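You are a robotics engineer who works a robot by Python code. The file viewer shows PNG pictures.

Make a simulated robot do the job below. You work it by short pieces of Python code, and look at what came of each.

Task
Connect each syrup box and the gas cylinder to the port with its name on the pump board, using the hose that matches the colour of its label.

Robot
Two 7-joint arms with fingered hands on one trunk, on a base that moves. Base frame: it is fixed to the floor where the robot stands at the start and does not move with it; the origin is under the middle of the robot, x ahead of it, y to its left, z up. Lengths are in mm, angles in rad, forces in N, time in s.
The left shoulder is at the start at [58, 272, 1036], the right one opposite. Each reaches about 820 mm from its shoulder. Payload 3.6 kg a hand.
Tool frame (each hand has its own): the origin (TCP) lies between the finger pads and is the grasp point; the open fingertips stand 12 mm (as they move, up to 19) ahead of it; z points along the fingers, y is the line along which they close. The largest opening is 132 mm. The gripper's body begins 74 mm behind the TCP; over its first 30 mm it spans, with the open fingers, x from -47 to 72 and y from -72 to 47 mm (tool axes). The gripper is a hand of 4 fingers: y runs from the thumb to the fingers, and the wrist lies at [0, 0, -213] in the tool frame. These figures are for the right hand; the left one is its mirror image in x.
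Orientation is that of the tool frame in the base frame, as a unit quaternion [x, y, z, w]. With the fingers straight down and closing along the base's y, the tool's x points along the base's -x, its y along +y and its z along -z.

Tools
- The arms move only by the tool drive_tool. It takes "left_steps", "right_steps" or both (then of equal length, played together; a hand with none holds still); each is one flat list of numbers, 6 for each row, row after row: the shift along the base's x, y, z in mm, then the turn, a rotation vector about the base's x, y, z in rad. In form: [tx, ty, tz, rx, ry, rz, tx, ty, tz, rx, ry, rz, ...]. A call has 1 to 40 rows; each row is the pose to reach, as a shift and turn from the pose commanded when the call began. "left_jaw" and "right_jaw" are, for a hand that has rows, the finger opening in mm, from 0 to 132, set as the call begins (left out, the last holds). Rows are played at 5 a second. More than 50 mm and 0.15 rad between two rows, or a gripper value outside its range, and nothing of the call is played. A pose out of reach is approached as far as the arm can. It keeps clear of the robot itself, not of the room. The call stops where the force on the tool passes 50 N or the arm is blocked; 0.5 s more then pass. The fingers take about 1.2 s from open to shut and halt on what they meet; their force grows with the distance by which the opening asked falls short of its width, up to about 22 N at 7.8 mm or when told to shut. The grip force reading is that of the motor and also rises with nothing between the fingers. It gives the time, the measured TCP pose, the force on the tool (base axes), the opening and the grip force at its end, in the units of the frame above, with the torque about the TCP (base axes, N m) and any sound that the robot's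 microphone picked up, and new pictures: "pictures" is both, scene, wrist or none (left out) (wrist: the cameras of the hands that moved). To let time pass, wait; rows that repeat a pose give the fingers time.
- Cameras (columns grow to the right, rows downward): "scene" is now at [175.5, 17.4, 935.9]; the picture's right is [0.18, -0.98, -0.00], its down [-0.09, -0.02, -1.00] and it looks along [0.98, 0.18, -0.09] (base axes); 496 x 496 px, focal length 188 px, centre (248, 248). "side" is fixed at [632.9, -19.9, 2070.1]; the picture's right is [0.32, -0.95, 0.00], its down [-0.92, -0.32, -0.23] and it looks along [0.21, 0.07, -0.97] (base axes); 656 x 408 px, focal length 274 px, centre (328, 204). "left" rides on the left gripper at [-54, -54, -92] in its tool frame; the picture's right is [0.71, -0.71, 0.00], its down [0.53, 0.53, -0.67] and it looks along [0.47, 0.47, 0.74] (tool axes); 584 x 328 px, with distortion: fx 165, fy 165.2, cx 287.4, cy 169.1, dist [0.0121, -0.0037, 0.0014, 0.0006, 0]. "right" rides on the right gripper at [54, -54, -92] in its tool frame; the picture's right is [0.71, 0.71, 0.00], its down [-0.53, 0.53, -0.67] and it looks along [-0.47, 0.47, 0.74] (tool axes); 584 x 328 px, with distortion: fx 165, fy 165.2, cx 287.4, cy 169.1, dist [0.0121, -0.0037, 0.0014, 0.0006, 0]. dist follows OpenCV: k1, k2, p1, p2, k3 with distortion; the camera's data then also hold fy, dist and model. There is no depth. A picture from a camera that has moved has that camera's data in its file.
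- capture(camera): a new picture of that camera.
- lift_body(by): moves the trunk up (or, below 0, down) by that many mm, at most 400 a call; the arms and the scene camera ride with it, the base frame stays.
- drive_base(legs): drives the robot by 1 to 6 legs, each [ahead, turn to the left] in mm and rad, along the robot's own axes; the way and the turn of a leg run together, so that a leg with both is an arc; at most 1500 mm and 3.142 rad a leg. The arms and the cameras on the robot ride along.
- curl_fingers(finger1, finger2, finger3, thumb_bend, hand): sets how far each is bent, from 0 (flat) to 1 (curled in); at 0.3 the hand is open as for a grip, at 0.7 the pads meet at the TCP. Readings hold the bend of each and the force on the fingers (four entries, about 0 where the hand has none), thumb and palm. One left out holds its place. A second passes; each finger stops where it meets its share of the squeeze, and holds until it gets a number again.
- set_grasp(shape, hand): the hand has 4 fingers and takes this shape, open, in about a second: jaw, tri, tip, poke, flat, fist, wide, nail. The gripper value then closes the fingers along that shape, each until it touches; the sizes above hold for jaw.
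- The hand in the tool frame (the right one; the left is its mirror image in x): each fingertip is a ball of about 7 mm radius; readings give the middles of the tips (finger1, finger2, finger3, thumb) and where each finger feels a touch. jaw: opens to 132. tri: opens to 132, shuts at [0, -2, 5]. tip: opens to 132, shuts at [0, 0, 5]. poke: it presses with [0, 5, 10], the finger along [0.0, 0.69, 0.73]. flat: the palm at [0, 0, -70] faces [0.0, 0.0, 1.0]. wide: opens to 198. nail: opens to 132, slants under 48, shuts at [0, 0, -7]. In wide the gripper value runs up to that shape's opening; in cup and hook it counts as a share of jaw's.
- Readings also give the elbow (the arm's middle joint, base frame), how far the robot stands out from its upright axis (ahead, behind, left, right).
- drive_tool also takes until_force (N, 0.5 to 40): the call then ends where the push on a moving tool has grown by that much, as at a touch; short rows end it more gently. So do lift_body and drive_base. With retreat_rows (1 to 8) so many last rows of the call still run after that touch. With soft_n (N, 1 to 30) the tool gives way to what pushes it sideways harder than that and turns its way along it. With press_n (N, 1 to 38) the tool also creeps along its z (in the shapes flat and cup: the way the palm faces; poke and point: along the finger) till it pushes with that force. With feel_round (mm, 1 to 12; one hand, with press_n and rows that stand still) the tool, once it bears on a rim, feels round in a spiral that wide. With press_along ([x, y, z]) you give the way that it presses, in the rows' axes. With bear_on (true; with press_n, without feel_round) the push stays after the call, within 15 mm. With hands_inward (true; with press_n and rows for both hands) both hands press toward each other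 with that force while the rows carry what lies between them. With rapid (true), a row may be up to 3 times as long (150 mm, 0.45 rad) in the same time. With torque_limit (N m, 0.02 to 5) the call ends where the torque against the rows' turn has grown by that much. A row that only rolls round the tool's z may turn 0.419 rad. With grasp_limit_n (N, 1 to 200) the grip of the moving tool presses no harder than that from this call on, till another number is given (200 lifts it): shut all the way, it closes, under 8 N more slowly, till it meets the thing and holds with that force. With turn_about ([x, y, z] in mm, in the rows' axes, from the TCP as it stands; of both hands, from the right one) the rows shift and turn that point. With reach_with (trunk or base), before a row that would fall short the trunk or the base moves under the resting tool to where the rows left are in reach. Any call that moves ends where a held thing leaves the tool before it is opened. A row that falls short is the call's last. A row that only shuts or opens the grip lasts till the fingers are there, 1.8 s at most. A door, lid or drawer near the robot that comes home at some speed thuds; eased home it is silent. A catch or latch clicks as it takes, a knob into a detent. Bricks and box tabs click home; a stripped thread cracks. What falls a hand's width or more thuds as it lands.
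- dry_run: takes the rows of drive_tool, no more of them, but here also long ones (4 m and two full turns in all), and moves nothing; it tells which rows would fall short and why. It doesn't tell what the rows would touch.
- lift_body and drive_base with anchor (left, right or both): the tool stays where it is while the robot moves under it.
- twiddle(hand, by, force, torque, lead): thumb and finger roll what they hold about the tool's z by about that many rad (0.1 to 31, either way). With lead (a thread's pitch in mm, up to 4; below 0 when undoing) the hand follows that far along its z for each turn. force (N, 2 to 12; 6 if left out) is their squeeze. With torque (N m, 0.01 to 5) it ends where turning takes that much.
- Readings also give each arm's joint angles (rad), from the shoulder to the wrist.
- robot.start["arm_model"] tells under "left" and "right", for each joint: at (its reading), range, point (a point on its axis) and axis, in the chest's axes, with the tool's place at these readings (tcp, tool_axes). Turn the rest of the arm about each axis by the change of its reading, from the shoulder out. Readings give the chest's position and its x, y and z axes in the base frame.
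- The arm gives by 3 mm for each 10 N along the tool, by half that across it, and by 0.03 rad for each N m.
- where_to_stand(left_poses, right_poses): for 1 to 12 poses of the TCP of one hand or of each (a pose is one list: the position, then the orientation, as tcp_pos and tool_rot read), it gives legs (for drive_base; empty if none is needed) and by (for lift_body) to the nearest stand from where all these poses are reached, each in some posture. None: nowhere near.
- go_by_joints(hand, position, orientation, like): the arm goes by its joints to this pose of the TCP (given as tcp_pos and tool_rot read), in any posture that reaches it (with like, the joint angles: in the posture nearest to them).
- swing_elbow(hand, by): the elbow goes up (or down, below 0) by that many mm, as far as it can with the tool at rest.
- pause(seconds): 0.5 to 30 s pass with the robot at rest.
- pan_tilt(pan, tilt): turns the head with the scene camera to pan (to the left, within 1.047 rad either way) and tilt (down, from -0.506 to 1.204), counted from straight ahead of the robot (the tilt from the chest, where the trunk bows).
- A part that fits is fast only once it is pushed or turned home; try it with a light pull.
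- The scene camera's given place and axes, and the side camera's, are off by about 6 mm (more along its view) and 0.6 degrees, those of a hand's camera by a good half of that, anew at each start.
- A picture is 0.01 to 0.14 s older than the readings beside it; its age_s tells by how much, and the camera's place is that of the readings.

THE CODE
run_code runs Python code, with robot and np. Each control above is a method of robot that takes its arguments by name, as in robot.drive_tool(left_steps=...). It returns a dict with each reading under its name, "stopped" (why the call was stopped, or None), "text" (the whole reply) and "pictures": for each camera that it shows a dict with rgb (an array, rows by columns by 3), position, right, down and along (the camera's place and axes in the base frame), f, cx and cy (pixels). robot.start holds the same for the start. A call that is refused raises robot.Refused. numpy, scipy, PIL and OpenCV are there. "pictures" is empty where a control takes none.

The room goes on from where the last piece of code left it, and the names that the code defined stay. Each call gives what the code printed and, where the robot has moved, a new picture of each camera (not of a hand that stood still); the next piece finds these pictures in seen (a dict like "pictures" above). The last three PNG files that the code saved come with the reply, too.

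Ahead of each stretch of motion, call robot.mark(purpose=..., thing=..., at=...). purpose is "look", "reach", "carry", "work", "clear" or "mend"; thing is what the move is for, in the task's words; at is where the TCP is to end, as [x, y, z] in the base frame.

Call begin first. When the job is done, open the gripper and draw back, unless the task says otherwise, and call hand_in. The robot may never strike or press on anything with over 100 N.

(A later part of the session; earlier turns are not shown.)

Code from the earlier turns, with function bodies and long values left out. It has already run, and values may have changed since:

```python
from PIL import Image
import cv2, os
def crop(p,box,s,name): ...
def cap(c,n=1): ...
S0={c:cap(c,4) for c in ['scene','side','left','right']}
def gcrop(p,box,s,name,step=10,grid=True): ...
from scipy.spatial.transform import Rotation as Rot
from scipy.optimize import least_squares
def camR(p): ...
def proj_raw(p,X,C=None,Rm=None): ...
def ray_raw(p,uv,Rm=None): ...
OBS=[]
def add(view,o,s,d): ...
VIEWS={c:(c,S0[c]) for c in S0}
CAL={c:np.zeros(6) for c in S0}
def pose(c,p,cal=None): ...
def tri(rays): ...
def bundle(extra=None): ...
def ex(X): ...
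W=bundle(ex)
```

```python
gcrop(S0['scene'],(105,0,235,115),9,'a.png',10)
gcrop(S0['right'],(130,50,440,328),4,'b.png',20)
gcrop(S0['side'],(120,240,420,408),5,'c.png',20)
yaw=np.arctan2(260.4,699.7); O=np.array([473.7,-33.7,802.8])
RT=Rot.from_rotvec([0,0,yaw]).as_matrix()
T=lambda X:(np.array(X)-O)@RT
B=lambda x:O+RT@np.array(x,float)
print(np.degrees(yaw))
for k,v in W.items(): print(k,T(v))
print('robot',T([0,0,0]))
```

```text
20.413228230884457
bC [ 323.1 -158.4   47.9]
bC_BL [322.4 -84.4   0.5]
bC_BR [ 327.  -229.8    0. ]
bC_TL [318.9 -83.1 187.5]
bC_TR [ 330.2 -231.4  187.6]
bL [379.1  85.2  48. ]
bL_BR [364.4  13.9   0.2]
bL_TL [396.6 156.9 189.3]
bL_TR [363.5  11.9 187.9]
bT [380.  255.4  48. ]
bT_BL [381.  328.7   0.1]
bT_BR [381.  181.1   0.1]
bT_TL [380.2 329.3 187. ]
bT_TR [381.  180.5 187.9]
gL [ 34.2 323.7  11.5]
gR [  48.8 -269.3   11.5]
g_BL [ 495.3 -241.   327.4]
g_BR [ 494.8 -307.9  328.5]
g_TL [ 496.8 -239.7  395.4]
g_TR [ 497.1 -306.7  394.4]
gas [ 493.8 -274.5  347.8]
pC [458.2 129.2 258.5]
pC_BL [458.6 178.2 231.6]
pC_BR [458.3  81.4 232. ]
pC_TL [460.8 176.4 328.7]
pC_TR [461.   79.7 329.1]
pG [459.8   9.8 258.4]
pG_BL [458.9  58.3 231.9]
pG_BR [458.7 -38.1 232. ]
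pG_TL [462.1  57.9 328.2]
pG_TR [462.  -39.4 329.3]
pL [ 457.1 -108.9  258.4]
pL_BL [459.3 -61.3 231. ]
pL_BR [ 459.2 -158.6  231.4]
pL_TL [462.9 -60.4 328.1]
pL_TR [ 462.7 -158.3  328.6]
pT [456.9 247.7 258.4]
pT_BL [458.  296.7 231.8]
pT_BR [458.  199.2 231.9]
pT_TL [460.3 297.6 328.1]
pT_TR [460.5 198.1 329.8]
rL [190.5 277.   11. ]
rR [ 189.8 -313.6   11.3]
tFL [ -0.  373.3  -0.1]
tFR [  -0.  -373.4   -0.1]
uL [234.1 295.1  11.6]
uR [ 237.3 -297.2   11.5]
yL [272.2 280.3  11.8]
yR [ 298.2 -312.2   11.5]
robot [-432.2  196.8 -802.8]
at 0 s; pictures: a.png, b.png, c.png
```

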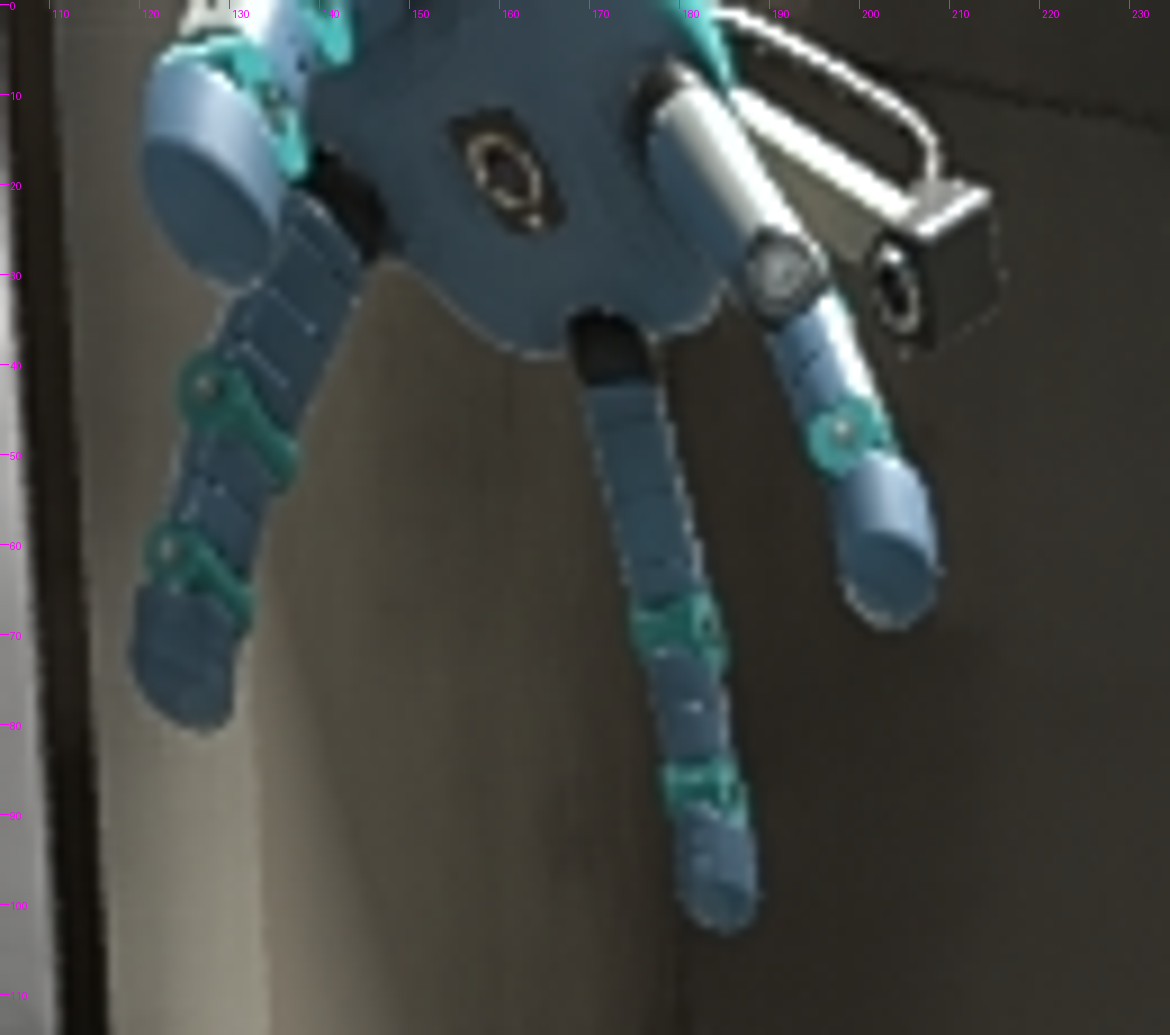

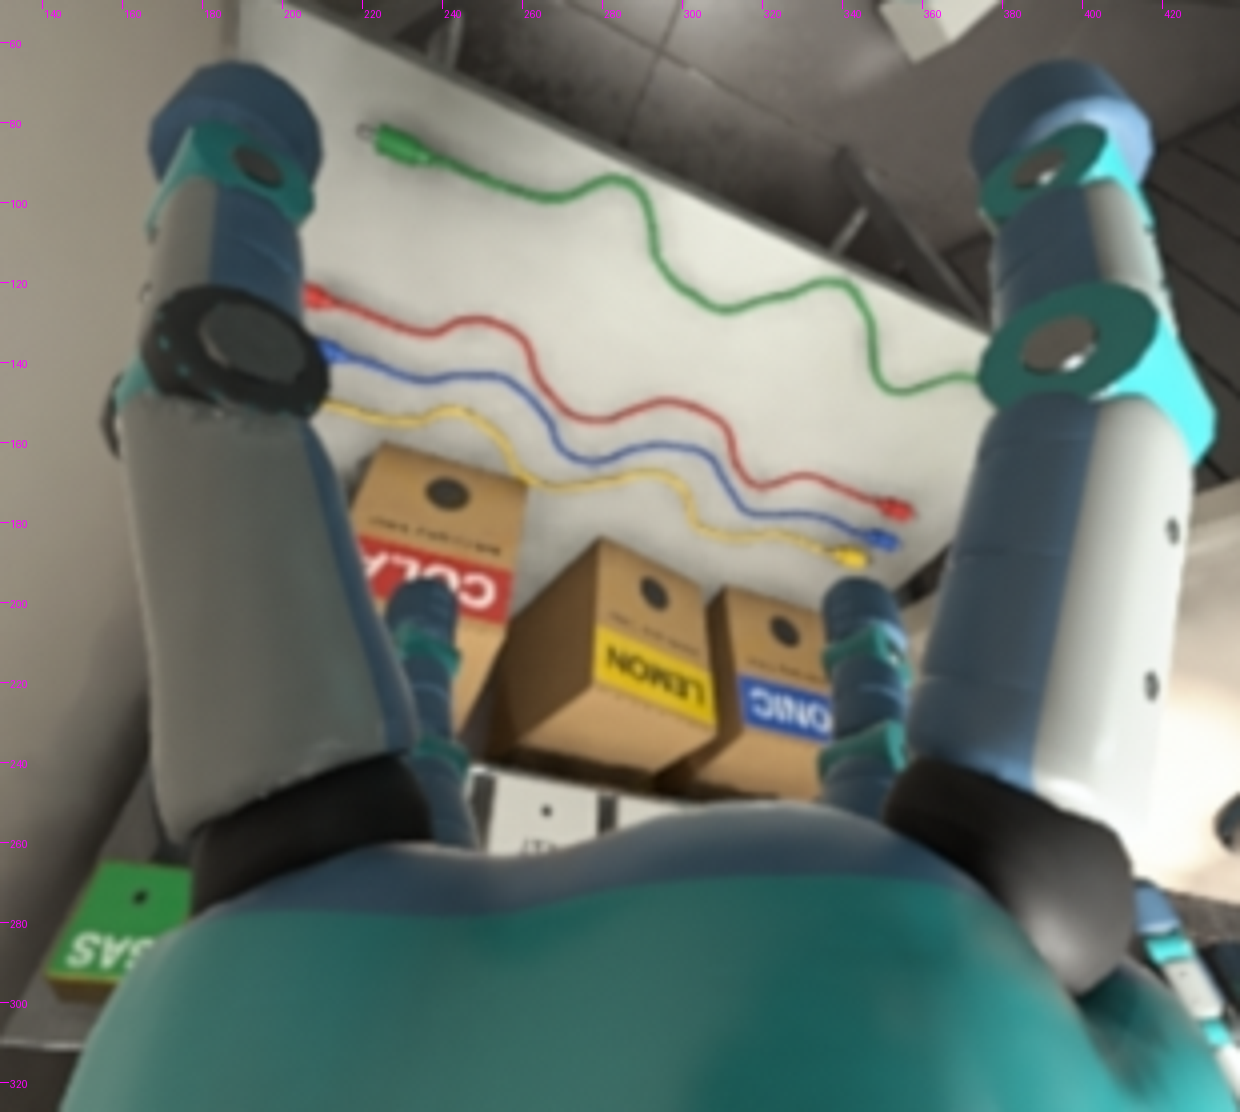

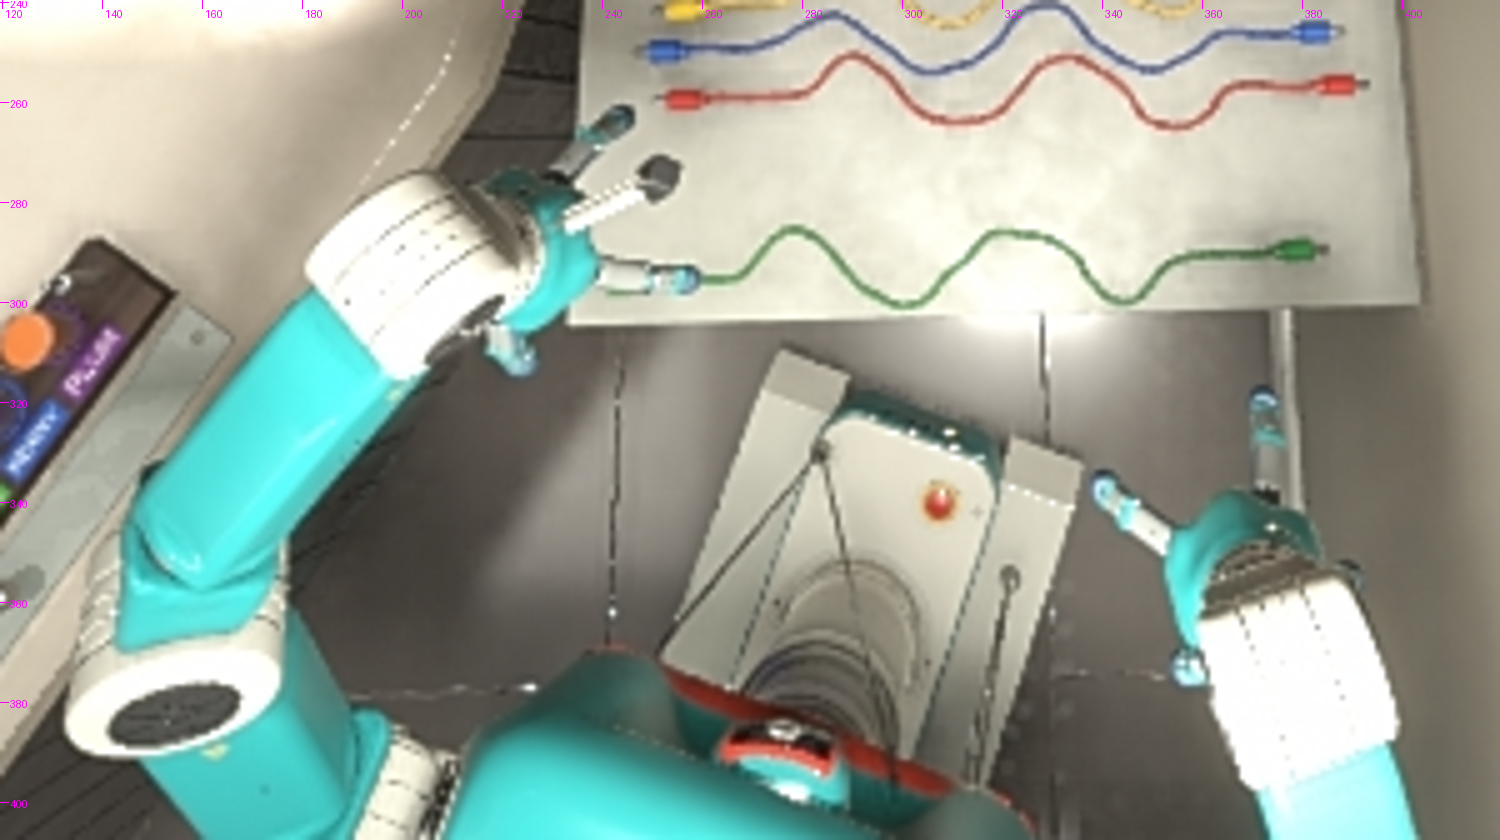

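```python
gcrop(S0['left'],(300,0,584,280),4,'a.png',20)
gcrop(S0['right'],(300,0,584,328),4,'b.png',20)
gcrop(S0['scene'],(0,0,496,496),3,'c.png',20)
def hit(c,p,uv,z=None,n=None,p0=None):
    C,Rm=pose(c,p); d=ray_raw(p,uv,Rm)
    if z is not None: n=np.array([0,0,1.]);p0=np.array([0,0,z])
    return C+d*((p0-C)@n)/(d@n)
def pj(c,p,X):
    C,Rm=pose(c,p); return proj_raw(p,X,C,Rm)
def toolR(yaw_t,tilt,k=0,roll=0):
    # pin direction yaw (table frame); k quarter turns about tool z; roll about the pin axis
    d=RT@np.array([np.cos(yaw_t),np.sin(yaw_t),0]); up=np.array([0,0,1.])
    z=d*np.sin(tilt)-up*np.cos(tilt); x=d*np.cos(tilt)+up*np.sin(tilt); y=np.cross(z,x)
    return Rot.from_rotvec(d*roll)*Rot.from_matrix(np.array([x,y,z]).T)*Rot.from_rotvec([0,0,k*np.pi/2])
def PO(pt,R): return list(B(pt))+list(R.as_quat())
t=np.radians(45);h=np.pi/2
rp=[PO([298,-312,12],toolR(-h+0.2,t)),PO([190,-313,12],toolR(-h,t)),PO([49,-269,12],toolR(-h,t)),PO([443,-109,258],toolR(0,t)),PO([479,-274,348],toolR(0,t)),PO([308,-158,48],toolR(0,t)),PO([443,248,258],toolR(0,t))]
lp=[PO([272,280,12],toolR(h,t,2)),PO([190,277,12],toolR(h,t,2)),PO([34,324,12],toolR(h,t,2)),PO([365,85,48],toolR(-0.23,t,2)),PO([365,255,48],toolR(0,t,2)),PO([443,129,258],toolR(0,t,2)),PO([443,10,258],toolR(0,t,2))]
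for kw in (dict(right_poses=rp),dict(left_poses=lp),dict(left_poses=lp,right_poses=rp),dict(right_poses=rp[:6],left_poses=lp)):
    try: print(robot.where_to_stand(**kw)['text'])
    except Exception as e: print(e)
```

```text
legs: [[150.0, 0.0], [0.0, 1.047]]
by: 200.0
legs: [[0.0, -0.321], [237.2, 0.0], [0.0, 0.321]]
by: 100.0
legs: None
by: None
legs: [[375.0, 0.0]]
by: 200.0
at 0 s; pictures: scene, side, a.png, b.png, c.png
```

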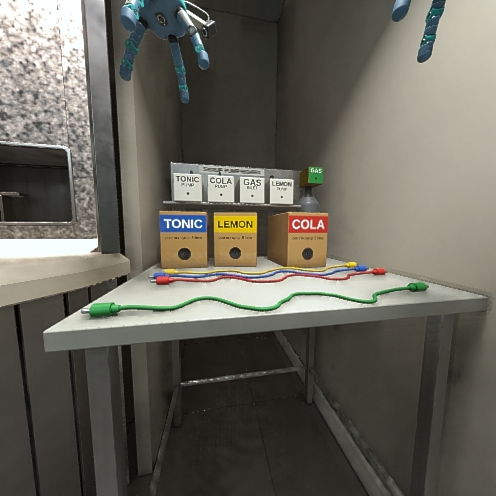

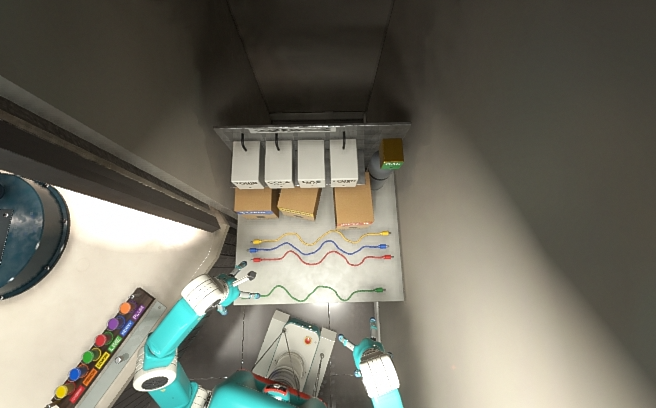

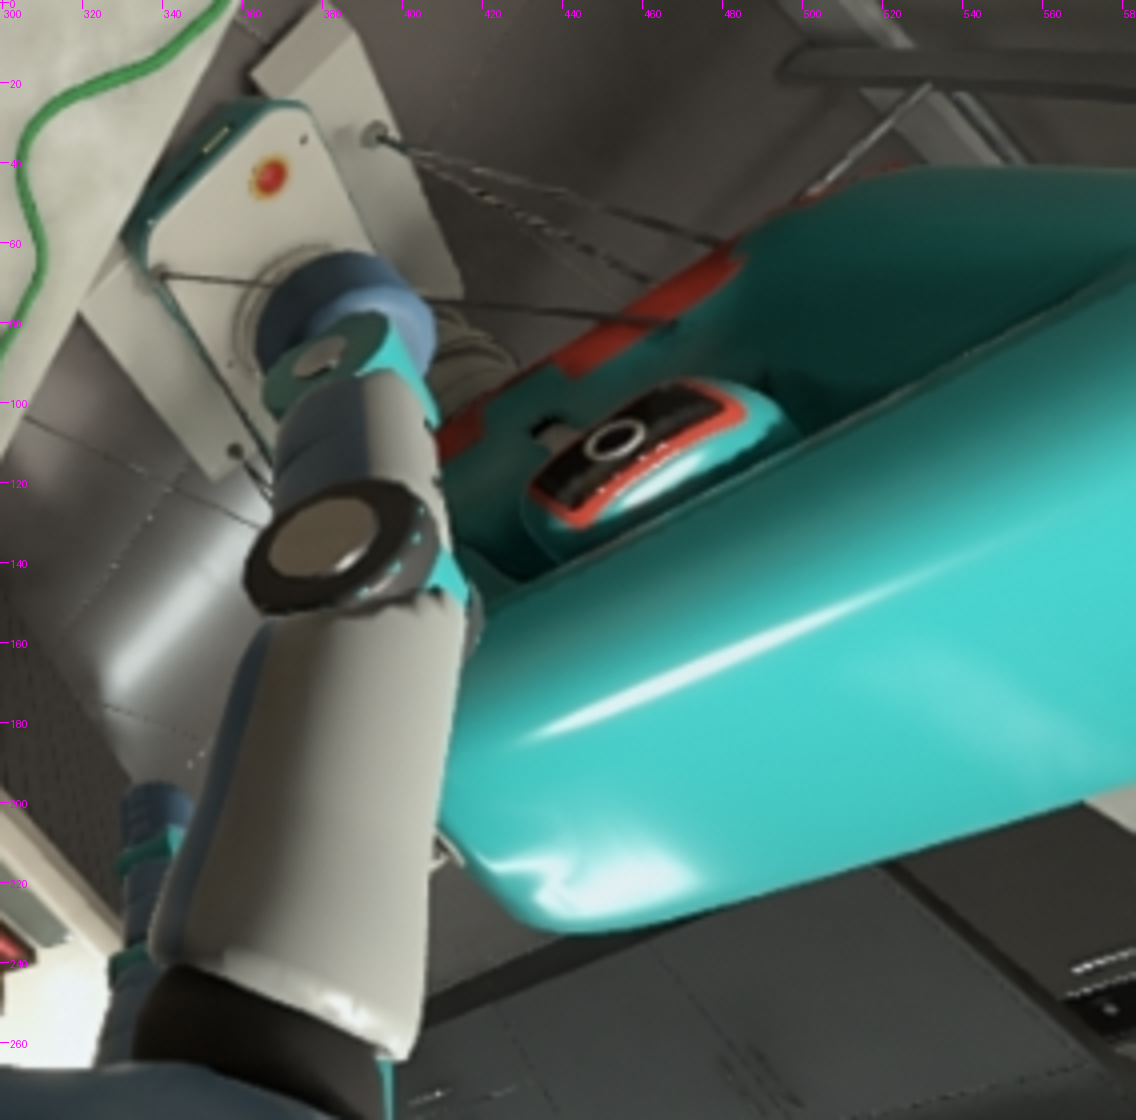

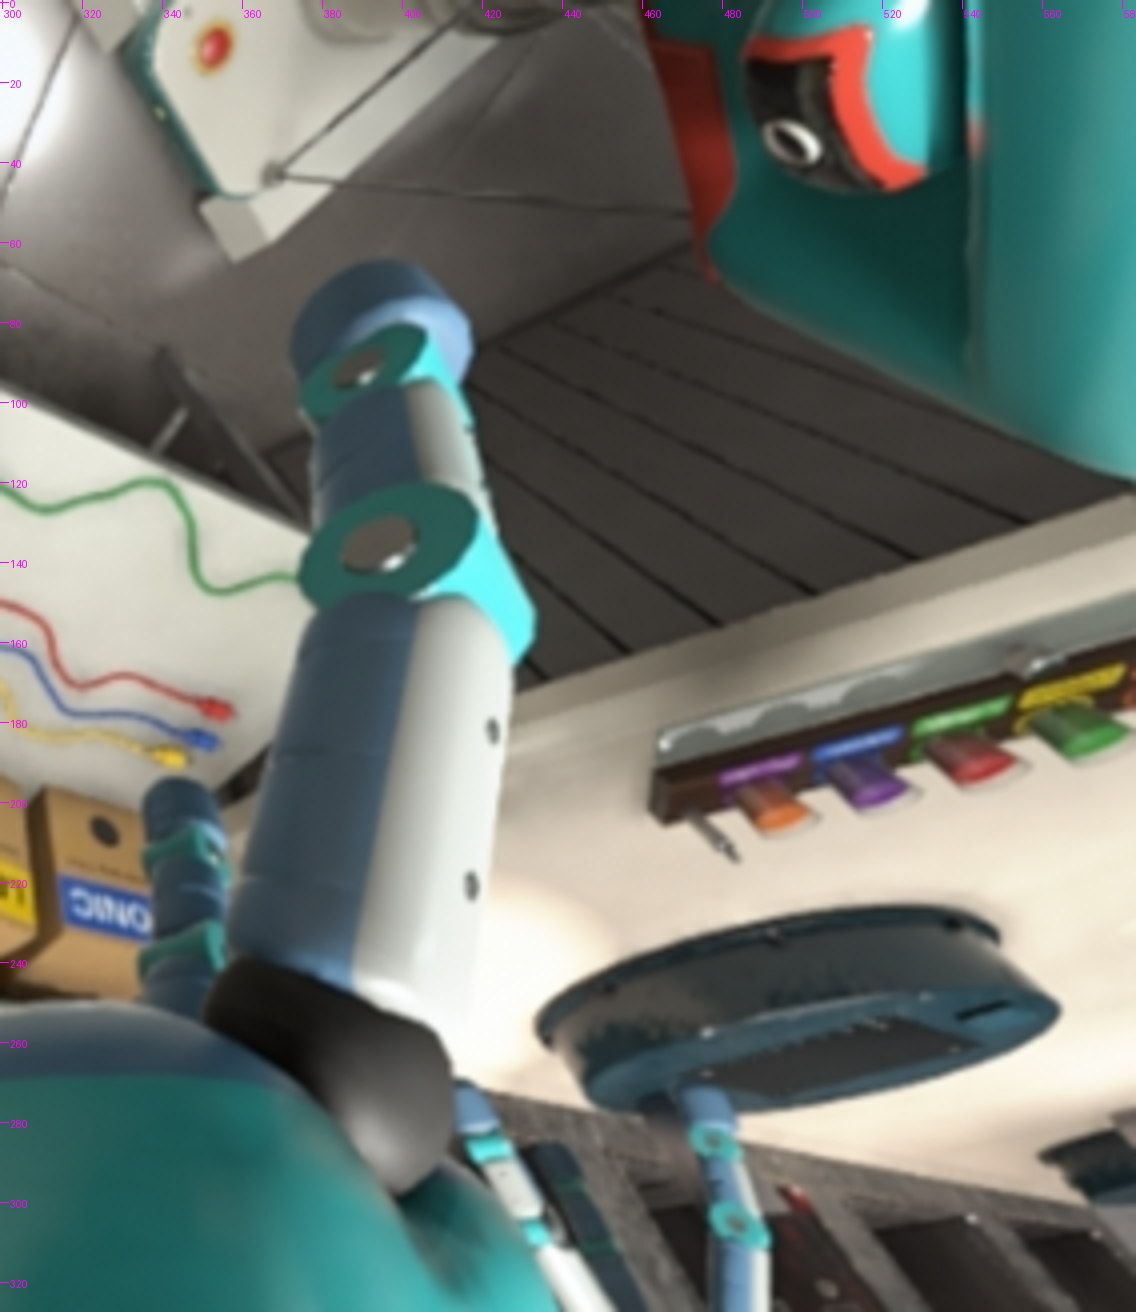

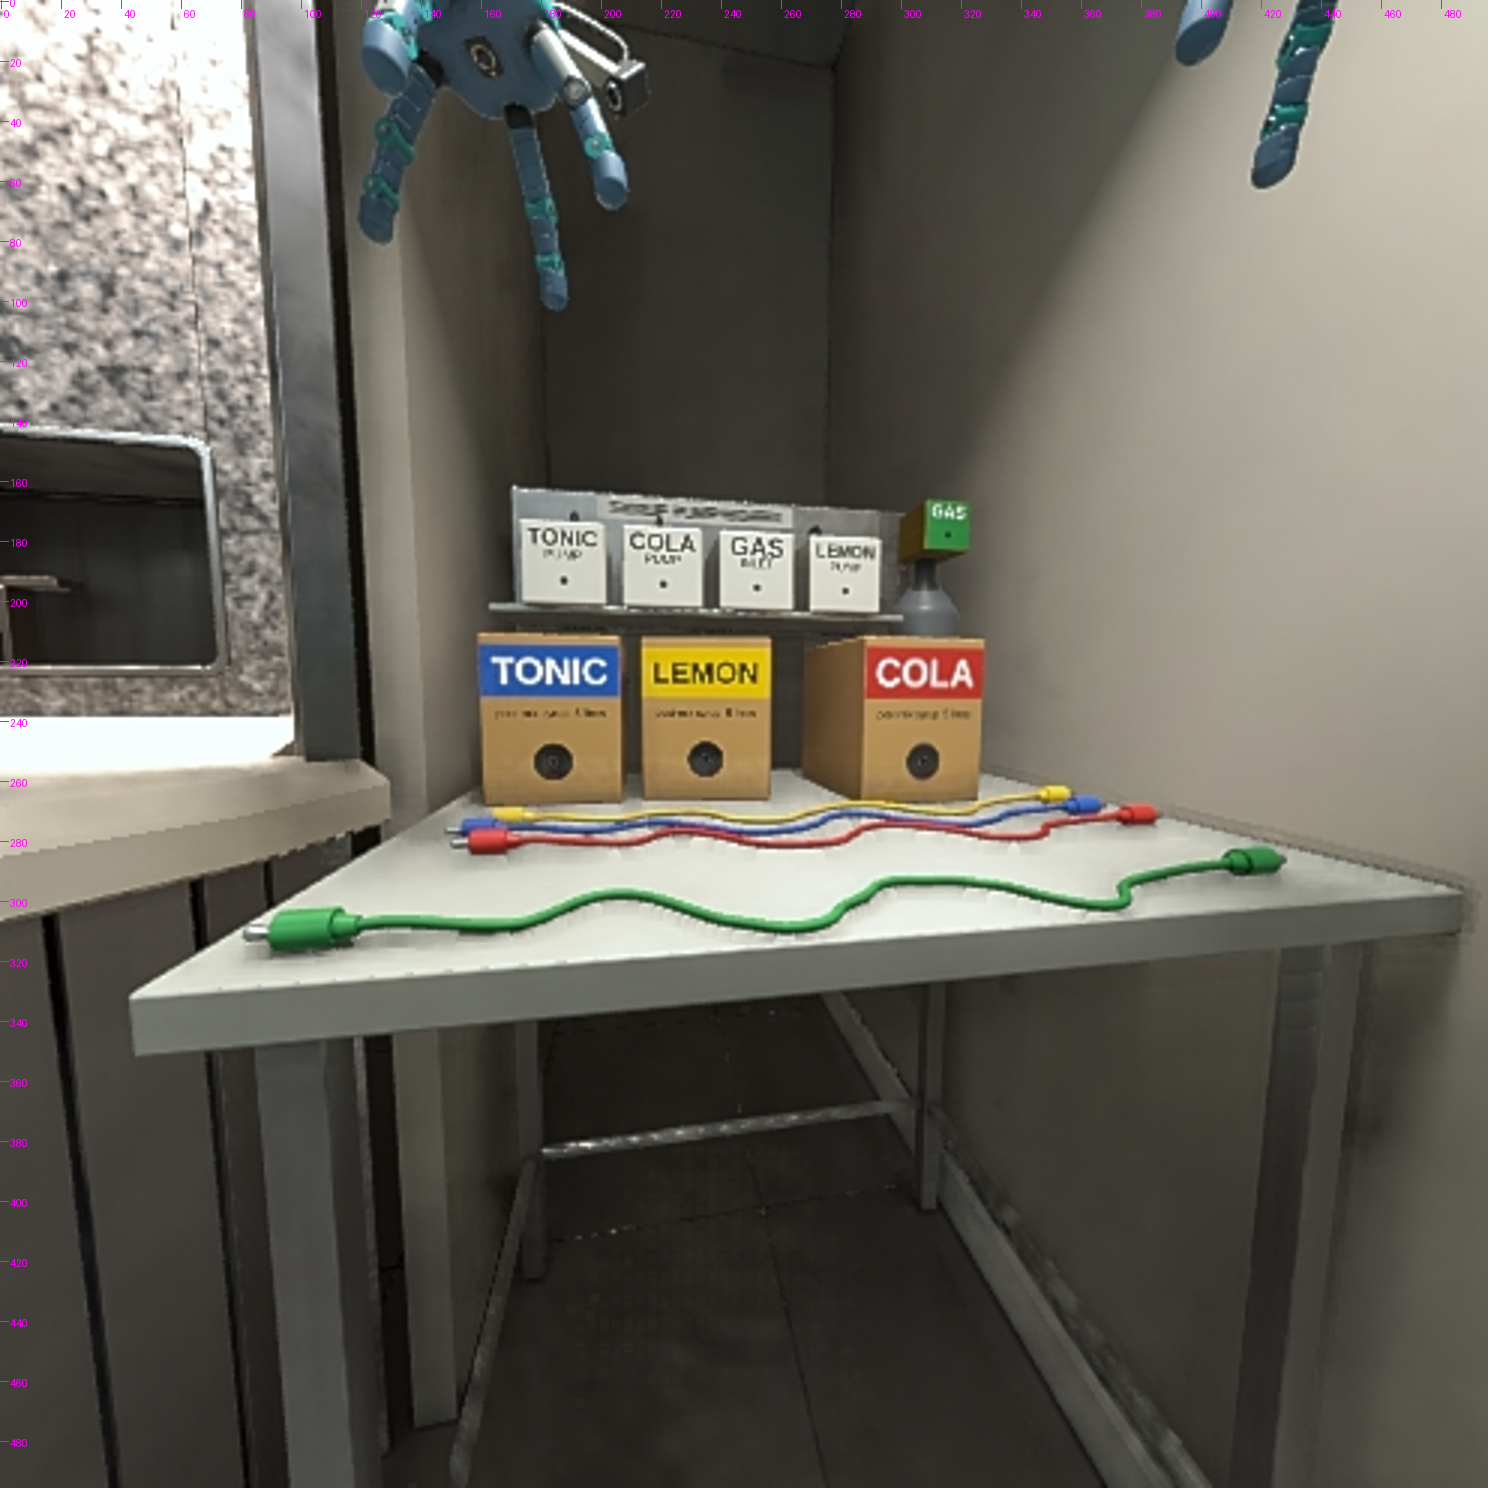

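```python
def tri2(obs):
    rs=[]
    for c,p,uv in obs:
        C,Rm=pose(c,p); rs.append((C,ray_raw(p,uv,Rm)))
    X=tri(rs); return X,[round(float(np.linalg.norm(np.cross(X-C,d))),1) for C,d in rs]
L=lambda x,y:('left',S0['left'],(300+x/4,y/4)); Rr=lambda x,y:('right',S0['right'],(300+x/4,y/4)); Sd=lambda x,y:('side',S0['side'],(120+x/5,240+y/5)); Sc=lambda x,y:('scene',S0['scene'],(x/3,y/3))
for n,o in dict(estop=[L(269,176),Rr(213,47),Sd(939,503)],trackFL=[L(80,312),Rr(236,262),Sd(780,348)],trackFR=[L(330,-8),Sd(1087,460)],ring=[L(614,438),Rr(790,143),Sd(787,730)],rimL=[Rr(714,278),Sd(600,648)],rimR=[L(900,163),Sd(1030,825)],
   strutfoot=[L(160,272),Rr(274,174),Sd(822,452)],struttop=[L(678,324),Sd(895,770)],struttopL=[Rr(692,214),Sd(662,655)],
   counter=[Sc(388,780),('side',S0['side'],(229,226))],rack=[Rr(655,770),Sd(175,292)],knob=[Rr(775,815),('side',S0['side'],(125.5,307.5))]).items():
    X,e=tri2(o); print(n,X,e,'table',T(X))
for uv in [(229,226),(220,255),(205,275),(165,325),(80,405)]: print(uv,T(hit('side',S0['side'],uv,z=870)))
print('wall floor',[T(hit('scene',S0['scene'],(x/3,y/3),z=0)) for x,y in[(820,990),(1100,1485),(455,1420),(410,1425)]])
AM=robot.start['arm_model']
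def fk(side,q):
    m=AM[side]; Rc=np.eye(3); tc=np.zeros(3); pts=[];axs=[]
    for i in range(7):
        p=np.array(m['point'][i]);a=np.array(m['axis'][i]);a=a/np.linalg.norm(a)
        pw=Rc@p+tc; aw=Rc@a; pts.append(pw);axs.append(aw)
        Ri=Rot.from_rotvec(aw*(q[i]-m['at'][i])).as_matrix()
        Rc=Ri@Rc; tc=Ri@(tc-pw)+pw
    return Rc@np.array(m['tcp'])+tc, Rc@Rot.from_matrix(np.array(m['tool_axes']).T).as_matrix(), np.array(pts),np.array(axs)
for s in('left','right'):
    p,Rm,pts,_=fk(s,robot.start[s+'_joint angles']); Ch=np.array(robot.start['chest axes']).T
    print(s,Ch@p+robot.start['chest position'],(Ch@pts.T).T+robot.start['chest position'],Ch@Rm)
    print(np.linalg.norm(pts[3]-pts[1]),np.linalg.norm(pts[5]-pts[3]),np.linalg.norm(p-pts[5]))
```

```text
estop [177.  -51.8 249.3] [3.1, 1.4, 2.2] table [-284.4   86.5 -553.5]
trackFL [241.  204.9 175.2] [36.7, 18.3, 23.2] table [-134.9  304.8 -627.6]
trackFR [ 257.6 -217.5  131.9] [0.9, 0.9] table [-266.6  -96.9 -670.9]
ring [169.7  15.8 940.6] [0.3, 0.4, 0.7] table [-267.7  152.5  137.8]
rimL [110.1 192.5 781. ] [0.7, 0.7] table [-261.8  338.8  -21.8]
rimR [ 121.2 -190.6  820.7] [1.1, 1.1] table [-385.1  -24.1   17.9]
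strutfoot [185.4 104.8 255.1] [3.8, 2.5, 1.5] table [-221.9  230.3 -547.7]
struttop [129.5 -72.3 842.5] [1.2, 1.2] table [-336.1   83.8   39.7]
struttopL [116.  140.6 776.1] [3.5, 3.5] table [-274.5  288.1  -26.7]
counter [653.6 464.2 839.6] [4.0, 4.0] table [342.3 403.9  36.8]
rack [274.7 618.7 867.4] [0.7, 0.7] table [ 41.  680.9  64.6]
knob [220.3 689.1 913.4] [0.4, 0.4] table [ 14.6 765.8 110.6]
(229, 226) [338.8 389.   67.2]
(220, 255) [213.7 420.5  67.2]
(205, 275) [131.6 478.5  67.2]
(165, 325) [-62.4 626.1  67.2]
(80, 405) [-342.   920.7   67.2]
wall floor [array([1327.2, -372.9, -802.8]), array([ 220.7, -361.3, -802.8]), array([ 416.6,  405.5, -802.8]), array([ 421.3,  460.1, -802.8])]
left [ 481.8  226.6 1210.5] [[  44.   214.4 1001.6]
 [  58.5  271.4 1035.8]
 [ 110.2  292.9 1110.8]
 [ 248.4  320.2 1280.2]
 [ 322.6  304.1 1340. ]
 [ 481.8  226.3 1423.5]
 [ 481.7  226.4 1368.4]] [[-1.  0. -0.]
 [ 0.  1.  0.]
 [ 0.  0. -1.]]
313.3325866712994 289.47530001170827 212.96802576997578
right [ 456.3 -196.  1210.8] [[  44.  -214.8 1001.6]
 [  58.6 -271.8 1035.7]
 [ 109.8 -297.4 1109.8]
 [ 243.8 -331.5 1281.3]
 [ 314.9 -302.6 1340.1]
 [ 456.2 -196.1 1423.8]
 [ 456.3 -196.  1368.7]] [[-1.  0. -0.]
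 [ 0.  1. -0.]
 [ 0. -0. -1.]]
313.42593980477994 289.40340263231224 212.95680311894097
at 0 s; pictures: none, as the robot has not moved
```

```python
LIM=np.array(AM['right']['range'])
def ik(side,pt,Rt,q0,it=60,null=None):
    q=np.array(q0,float); lim=np.array(AM[side]['range'])
    for _ in range(it):
        p,Rm,pts,axs=fk(side,q)
        e=np.r_[(pt-p)/300,Rot.from_matrix(Rt@Rm.T).as_rotvec()]
        if np.linalg.norm(e)<2e-4: break
        J=np.vstack([np.cross(axs,p-pts).T/300,axs.T])
        dq=J.T@np.linalg.solve(J@J.T+1e-3*np.eye(6),e)
        dq*=min(1,0.4/np.abs(dq).max())
        q=np.clip(q+dq,lim[:,0],lim[:,1])
    return q,np.linalg.norm(e)
Ch0=np.array(robot.start['chest axes']).T; cp0=np.array(robot.start['chest position'])
def chest_for(u0,v0,psi,lift):
    Rz=Rot.from_rotvec([0,0,yaw+psi]).as_matrix(); b=B([u0,v0,0]); b[2]=0
    return b+Rz@(cp0+[0,0,lift]),Rz@Ch0
rng=np.random.default_rng(0)
def sols(cp,Ch,pt,R,n=25):
    out=[]
    for i in range(n):
        q0=np.array([rng.uniform(0,2.8),rng.uniform(0,1.5),rng.uniform(-2.3,0.5),rng.uniform(.5,2),rng.uniform(-2,2),rng.uniform(0.2,1.8),rng.uniform(-3,3)])
        q,e=ik('right',Ch.T@(B(pt)-cp),Ch.T@R.as_matrix(),q0,40)
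        if e<1e-3:
            pts=fk('right',q)[2]; out.append((q,T(Ch@pts[3]+cp),min((q-LIM[:,0]).min(),(LIM[:,1]-q).min())))
    return out
D=np.radians
TASK=dict(yL=([272,280,12],toolR(h,t)),bL=([365,88,48],toolR(-0.23,t)),yR=([298,-312,12],toolR(-h+0.2,t,0,D(10))),pL=([443,-109,258],toolR(0,t)),
 uL=([234,295,12],toolR(h,t)),bT=([365,255,48],toolR(0,t)),uR=([237,-297,12],toolR(-h,t)),pT=([443,248,258],toolR(0,t,0,D(25))),
 rR=([190,-313,12],toolR(-h,t)),bC=([308,-158,48],toolR(0.07,t,0,D(20))),rL=([190,277,12],toolR(h,t)),pC=([443,129,258],toolR(0,t)),
 gR=([49,-269,12],toolR(-h,t)),gas=([479,-274,348],toolR(0,t,0,D(-30))),gL=([34,324,12],toolR(h,t)),pG=([443,10,258],toolR(0,t)))
np.set_printoptions(precision=2)
cp,Ch=chest_for(-320,210,D(20),120)
print('shoulder',T(Ch@fk('right',AM['right']['at'])[2][1]+cp))
for k,(pt,R) in TASK.items():
    ss=sols(cp,Ch,pt,R,14); ss=[s for s in ss if s[0][5]>0]; ss.sort(key=lambda s:s[1][2])
    print(k,'wrist',T(B(pt)-213*R.as_matrix()[:,2]).round(),len(ss))
    for s in ([ss[0],max(ss,key=lambda s:s[2]),ss[-1]] if ss else []): print('    ',s[0],s[1].round(),round(s[2],2))
```

```text
shoulder [-172.01  -25.38  352.85]
yL wrist [272. 129. 163.] 11
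     [ 0.7   0.17  0.05  1.4  -2.29  1.54 -2.53] [24.  7. 79.] 0.47
     [ 0.88  0.72 -0.74  1.41 -1.64  0.96 -2.29] [  96. -100.  168.] 0.72
     [ 1.87  0.63 -2.57  1.4   1.03  0.52  2.39] [141.  20. 396.] 0.0
bL wrist [218. 122. 199.] 8
     [ 0.61  0.06  0.11  1.71  2.74  1.52 -1.05] [-12.  21.  57.] 0.12
     [ 1.53  1.03 -1.77  1.74 -2.43  1.21  0.41] [ 138. -114.  346.] 0.43
     [ 2.02  0.72 -2.57  1.72 -2.25  0.79  0.88] [130.   0. 446.] 0.0
yR wrist [ 242. -170.  160.] 8
     [ 0.59  0.2   0.93  1.58  2.4   1.37 -0.71] [  2. -43.  60.] 0.46
     [ 0.78  0.09  1.21  1.59  2.24  1.19 -0.88] [29. 11. 84.] 0.49
     [ 1.67  1.42 -2.47  1.57 -2.12  0.98  1.1 ] [  78. -218.  394.] 0.1
pL wrist [ 292. -109.  409.] 8
     [ 1.17  0.33  0.89  1.55  2.86  1.74 -2.02] [122.   9. 207.] 0.0
     [ 1.23  1.58 -0.97  1.55 -1.93  1.04 -0.81] [  45. -257.  381.] 0.94
     [ 2.37  1.47 -2.57  1.53 -1.61  0.57 -0.67] [  36. -211.  497.] 0.0
uL wrist [234. 144. 163.] 8
     [ 0.68  0.46 -0.39  1.55 -2.01  1.25 -2.24] [ 47. -67.  98.] 0.76
     [ 0.87  0.75 -0.82  1.56 -1.72  0.89 -2.12] [  94. -109.  169.] 0.89
     [ 1.91  0.62 -2.53  1.56  1.23  0.42  2.19] [138.  24. 408.] 0.03
bT wrist [214. 255. 199.] 9
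     [ 0.8  -0.12  0.01  1.41  2.67  1.38 -1.02] [-4. 99. 91.] 0.19
     [ 1.75  0.61 -1.99  1.43 -2.24  1.01  0.39] [144.  29. 365.] 0.58
     [ 1.81  0.57 -2.09  1.43 -2.19  0.95  0.44] [140.  42. 379.] 0.47
uR wrist [ 237. -146.  163.] 10
     [ 0.34  0.48  0.46  1.63  2.66  1.91 -0.31] [ -34. -145.   61.] 0.1
     [ 1.33  1.52 -1.92  1.65 -2.02  1.38  0.96] [  55. -251.  362.] 0.63
     [ 1.76  1.36 -2.57  1.63 -1.84  1.12  1.06] [  88. -202.  404.] 0.0
pT wrist [292. 184. 395.] 8
     [ 1.29 -0.08  0.54  1.33  2.86  1.48 -1.18] [ 71. 141. 213.] 0.0
     [ 1.5   0.85 -1.02  1.34 -2.23  1.13 -0.16] [148. -61. 340.] 0.63
     [ 2.03  0.89 -1.97  1.35 -1.81  0.66  0.13] [123. -39. 466.] 0.6
rR wrist [ 190. -162.  163.] 12
     [ 0.41  0.17  0.82  1.81  2.33  1.71 -0.67] [-48. -60.  33.] 0.3
     [ 1.17  1.66 -1.78  1.83 -2.11  1.41  1.02] [  21. -280.  366.] 0.6
     [ 1.76  1.51 -2.57  1.8  -1.99  1.18  1.15] [  58. -237.  409.] 0.0
bC wrist [ 161. -220.  190.] 8
     [ 0.35  0.28  0.92  1.87 -2.53  1.61 -1.77] [ -54. -101.   37.] 0.34
     [-0.25  1.52 -0.05  1.83 -2.04  0.38 -0.69] [ -80. -336.  298.] 0.68
     [ 0.87  1.84 -1.49  1.88  2.86  0.13  0.96] [ -28. -306.  391.] 0.0
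rL wrist [190. 126. 163.] 13
     [ 0.49  0.06  0.03  1.76 -2.39  1.66 -2.43] [-42.   7.  38.] 0.35
     [ 0.62  0.61 -0.51  1.77 -1.97  1.15 -2.08] [  40. -114.  103.] 0.75
     [ 1.96  0.66 -2.57  1.77  1.58  0.41  1.8 ] [136.  15. 424.] 0.0
pC wrist [292. 129. 409.] 9
     [ 1.18  0.16  0.32  1.44  2.86  1.71 -1.4 ] [102.  72. 199.] 0.0
     [ 2.    1.07 -1.88  1.46 -1.88  0.99 -0.25] [116. -94. 465.] 0.68
     [ 2.    1.07 -1.88  1.46 -1.88  0.99 -0.25] [116. -94. 465.] 0.68
gR wrist [  49. -118.  163.] 11
     [ 0.1  -0.13  0.76  2.34  2.33  1.77 -0.77] [-171.  -14.    6.] 0.17
     [ 0.1  -0.13  0.76  2.34  2.33  1.77 -0.77] [-171.  -14.    6.] 0.17
     [ 1.69  1.68 -2.57  2.33 -2.27  1.43  1.53] [  16. -275.  404.] 0.0
gas wrist [ 328. -199.  478.] 6
     [ 1.24  0.77  0.7   1.1   2.86  1.5  -2.28] [ 137. -103.  283.] 0.0
     [ 1.7   1.59 -1.47  1.12 -1.96  1.05 -1.41] [  47. -241.  428.] 0.9
     [ 2.35  1.46 -2.56  1.1  -1.57  0.75 -1.34] [  40. -208.  496.] 0.01
gL wrist [ 34. 173. 163.] 5
     [ 0.9   0.77 -1.2   2.18 -2.43  0.86 -1.18] [  94. -110.  169.] 0.34
     [ 0.9   0.77 -1.2   2.18 -2.43  0.86 -1.18] [  94. -110.  169.] 0.34
     [ 1.86  0.59 -2.26  2.17  2.86  0.54  0.51] [138.  36. 395.] 0.0
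pG wrist [292.  10. 409.] 6
     [ 1.14  0.22  0.6   1.57  2.86  1.75 -1.71] [107.  43. 189.] 0.0
     [ 1.88  1.38 -1.77  1.59 -1.92  0.96 -0.43] [  84. -187.  445.] 0.8
     [ 2.37  1.17 -2.57  1.57 -1.67  0.58 -0.31] [  68. -129.  527.] 0.0
at 0 s; pictures: none, as the robot has not moved
```

```python
robot.mark(purpose='reach',thing='yellow hose (stand at the table)',at=[630,324,900])
r=robot.lift_body(by=120); print(r['text'])
```

```text
time_s: 2.0
left_tcp_pos: [483.6, 227.2, 1327.6]
left_tool_rot: [0.0, 1.0, 0.001, 0.002]
left_contact_force: [1.0, 0.6, -0.8]
left_ft_torque: [0.0, 0.01, 0.02]
left_grip_width: 131.9
left_grasp_force: 0.1
left_shape: jaw
left_bend: [0.3, 0.3, 0.3, 0.3]
left_finger forces: [0.1, 0.0, 0.0, 0.1, 0.0, 0.0]
left_fingertips: [[-72.5, -0.4, 5.4], [0.0, 72.9, 5.2], [73.4, 0.6, 5.0], [-0.5, -73.2, 5.3]]
left_joint angles: [2.512, 0.691, -2.201, 0.661, -0.572, 2.007, -1.225]
left_elbow: [242.7, 298.2, 1396.8]
right_tcp_pos: [457.3, -195.8, 1327.4]
right_tool_rot: [0.0, 1.0, 0.001, 0.002]
right_contact_force: [-0.5, -0.4, -0.2]
right_ft_torque: [0.01, 0.03, 0.0]
right_grip_width: 132.0
right_grasp_force: 0.0
right_shape: jaw
right_bend: [0.3, 0.3, 0.3, 0.3]
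right_finger forces: [0.0, 0.0, 0.1, 0.0, 0.0, 0.0]
right_fingertips: [[72.6, 0.4, 5.9], [-0.4, 71.0, 5.1], [-72.1, -0.7, 5.2], [-0.1, -73.0, 4.8]]
right_joint angles: [2.498, 0.766, -1.909, 0.846, -0.716, 2.005, 2.14]
right_elbow: [235.4, -315.2, 1397.8]
trunk travel left (down, up): [-399.0, 276.0]
robot x, y, heading: [-1.2, 0.9, -0.006]
stands out: [564.0, 250.0, 371.0, 394.0]
chest position: [8.8, -0.5, 1122.9]
chest axes: [[0.9992, 0.0, -0.0397], [0.0, 1.0, 0.0002], [0.0397, -0.0002, 0.9992]]
head pan, tilt: [0.18, 0.093]
at 2 s; pictures: scene, right, left, side
```

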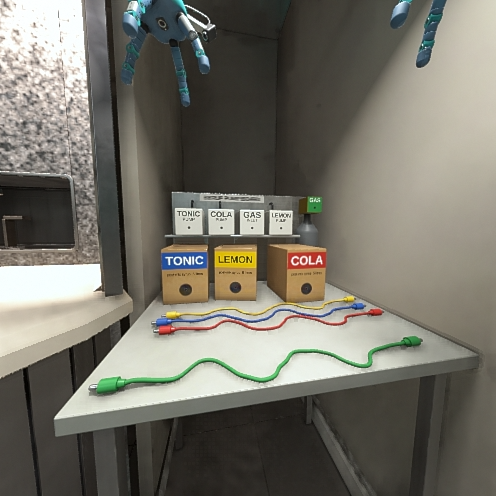

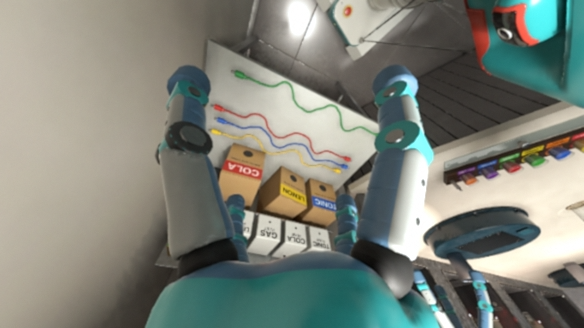

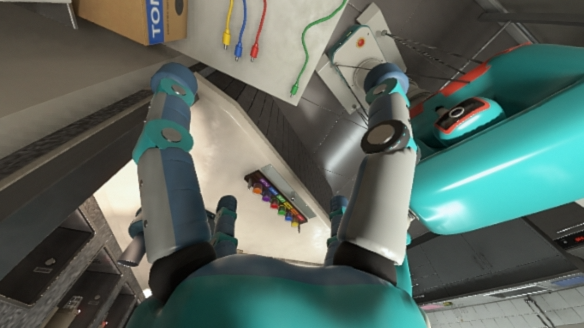

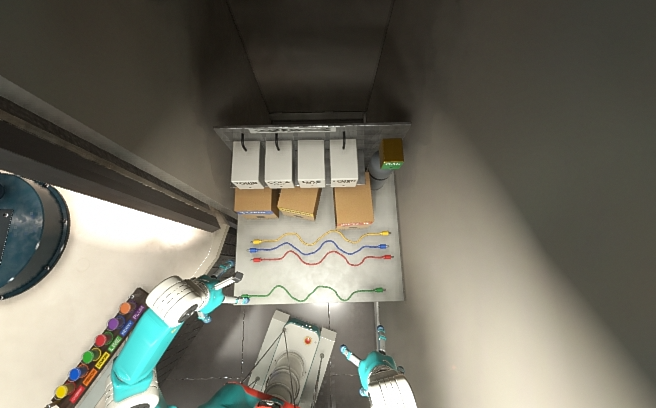

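```python
S1={c:cap(c,3) for c in ['scene','left','right','side']}
r=robot.drive_base(legs=[[10,0.73],[138,0]]); print(r['text'])
r=robot.pan_tilt(pan=-0.68,tilt=0.2)
print(T(r['right_tcp_pos']),T(r['left_tcp_pos']),T(r['chest position']))
```

```text
time_s: 5.9
left_tcp_pos: [340.4, 560.9, 1328.9]
left_tool_rot: [-0.352, 0.936, 0.0, -0.002]
left_contact_force: [-0.8, -0.1, -0.2]
left_ft_torque: [0.01, -0.02, -0.01]
left_grip_width: 131.9
left_grasp_force: 0.0
left_shape: jaw
left_bend: [0.3, 0.3, 0.3, 0.3]
left_finger forces: [0.0, 0.0, 0.0, 0.0, 0.0, 0.1]
left_fingertips: [[-72.5, -0.4, 5.4], [0.0, 72.9, 5.2], [73.4, 0.6, 5.0], [-0.5, -73.2, 5.3]]
left_joint angles: [2.505, 0.686, -2.199, 0.644, -0.572, 2.021, -1.23]
left_elbow: [115.2, 455.1, 1396.1]
right_tcp_pos: [599.3, 227.2, 1329.3]
right_tool_rot: [-0.354, 0.935, -0.001, 0.0]
right_contact_force: [-0.5, -0.3, 0.4]
right_ft_torque: [-0.02, -0.02, 0.01]
right_grip_width: 132.0
right_grasp_force: 0.0
right_shape: jaw
right_bend: [0.3, 0.3, 0.3, 0.3]
right_finger forces: [0.1, 0.0, 0.1, 0.1, 0.1, 0.0]
right_fingertips: [[72.6, 0.4, 5.9], [-0.4, 71.0, 5.1], [-72.1, -0.7, 5.2], [-0.1, -73.0, 4.8]]
right_joint angles: [2.496, 0.759, -1.909, 0.833, -0.714, 2.016, 2.136]
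right_elbow: [509.7, -5.2, 1400.7]
trunk travel left (down, up): [-399.0, 277.0]
robot x, y, heading: [126.8, 71.8, 0.723]
stands out: [563.0, 254.0, 370.0, 391.0]
chest position: [133.9, 78.5, 1121.5]
chest axes: [[0.7503, 0.6599, -0.0388], [-0.6604, 0.7509, 0.0001], [0.0292, 0.0256, 0.9992]]
head pan, tilt: [0.18, 0.093]
[210.61 200.64 526.2 ] [ 83.51 604.86 524.9 ] [-278.29  224.46  319.1 ]
at 7 s; pictures: scene, right, left, side
```

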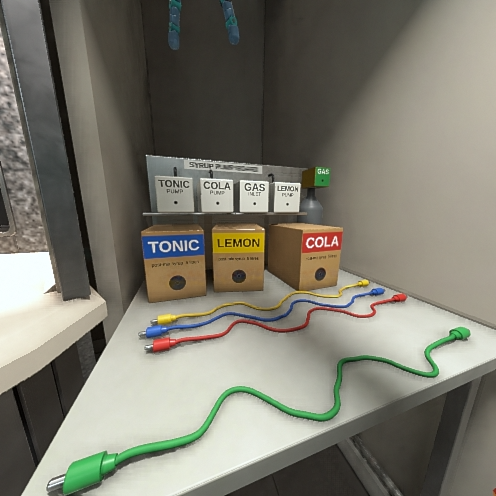

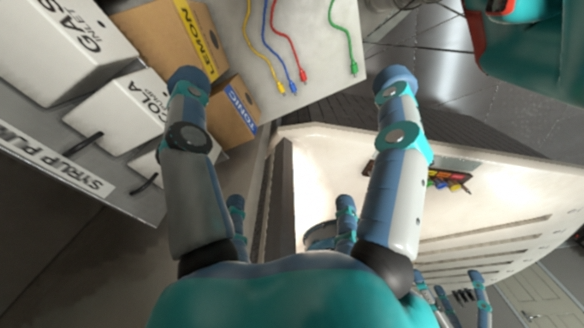

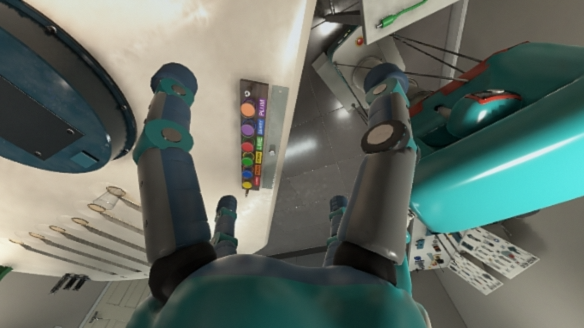

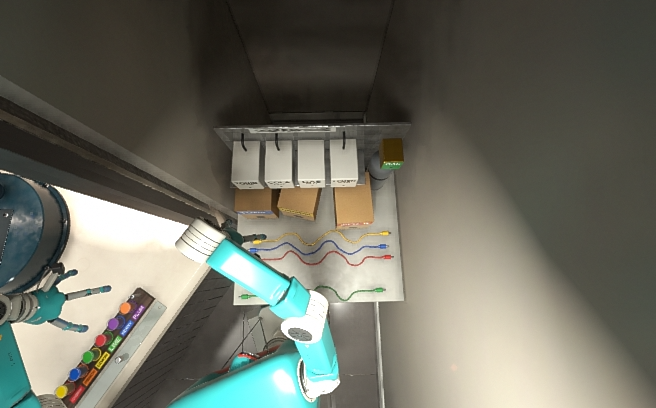

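```python
S2={c:cap(c,4) for c in ['scene','left','right','side']}
from PIL import ImageDraw
def over(c,p,box,s,name,pts={},lines=[],step=10):
    gcrop(p,box,s,name,step); im=Image.open(name); d=ImageDraw.Draw(im)
    f=lambda X:(pj(c,p,X)-box[:2])*s
    for k,X in pts.items():
        x,y=f(X)[0]; d.line([(x-4,y),(x+4,y)],fill=(0,255,255)); d.line([(x,y-4),(x,y+4)],fill=(0,255,255))
    for ln in lines: d.line([tuple(a) for a in f(np.array(ln))],fill=(0,255,255))
    im.save(name)
over('scene',S2['scene'],(130,155,270,360),7,'a.png',W)
over('scene',S2['scene'],(255,155,420,320),8,'b.png',W)
over('scene',S2['scene'],(20,425,160,496),9,'c.png',W)
print(S2['scene']['position'],T(S2['scene']['position']))
```

```text
[ 285.1  127.7 1049.2] [-120.46  217.05  246.4 ]
at 7 s; pictures: a.png, b.png, c.png
```

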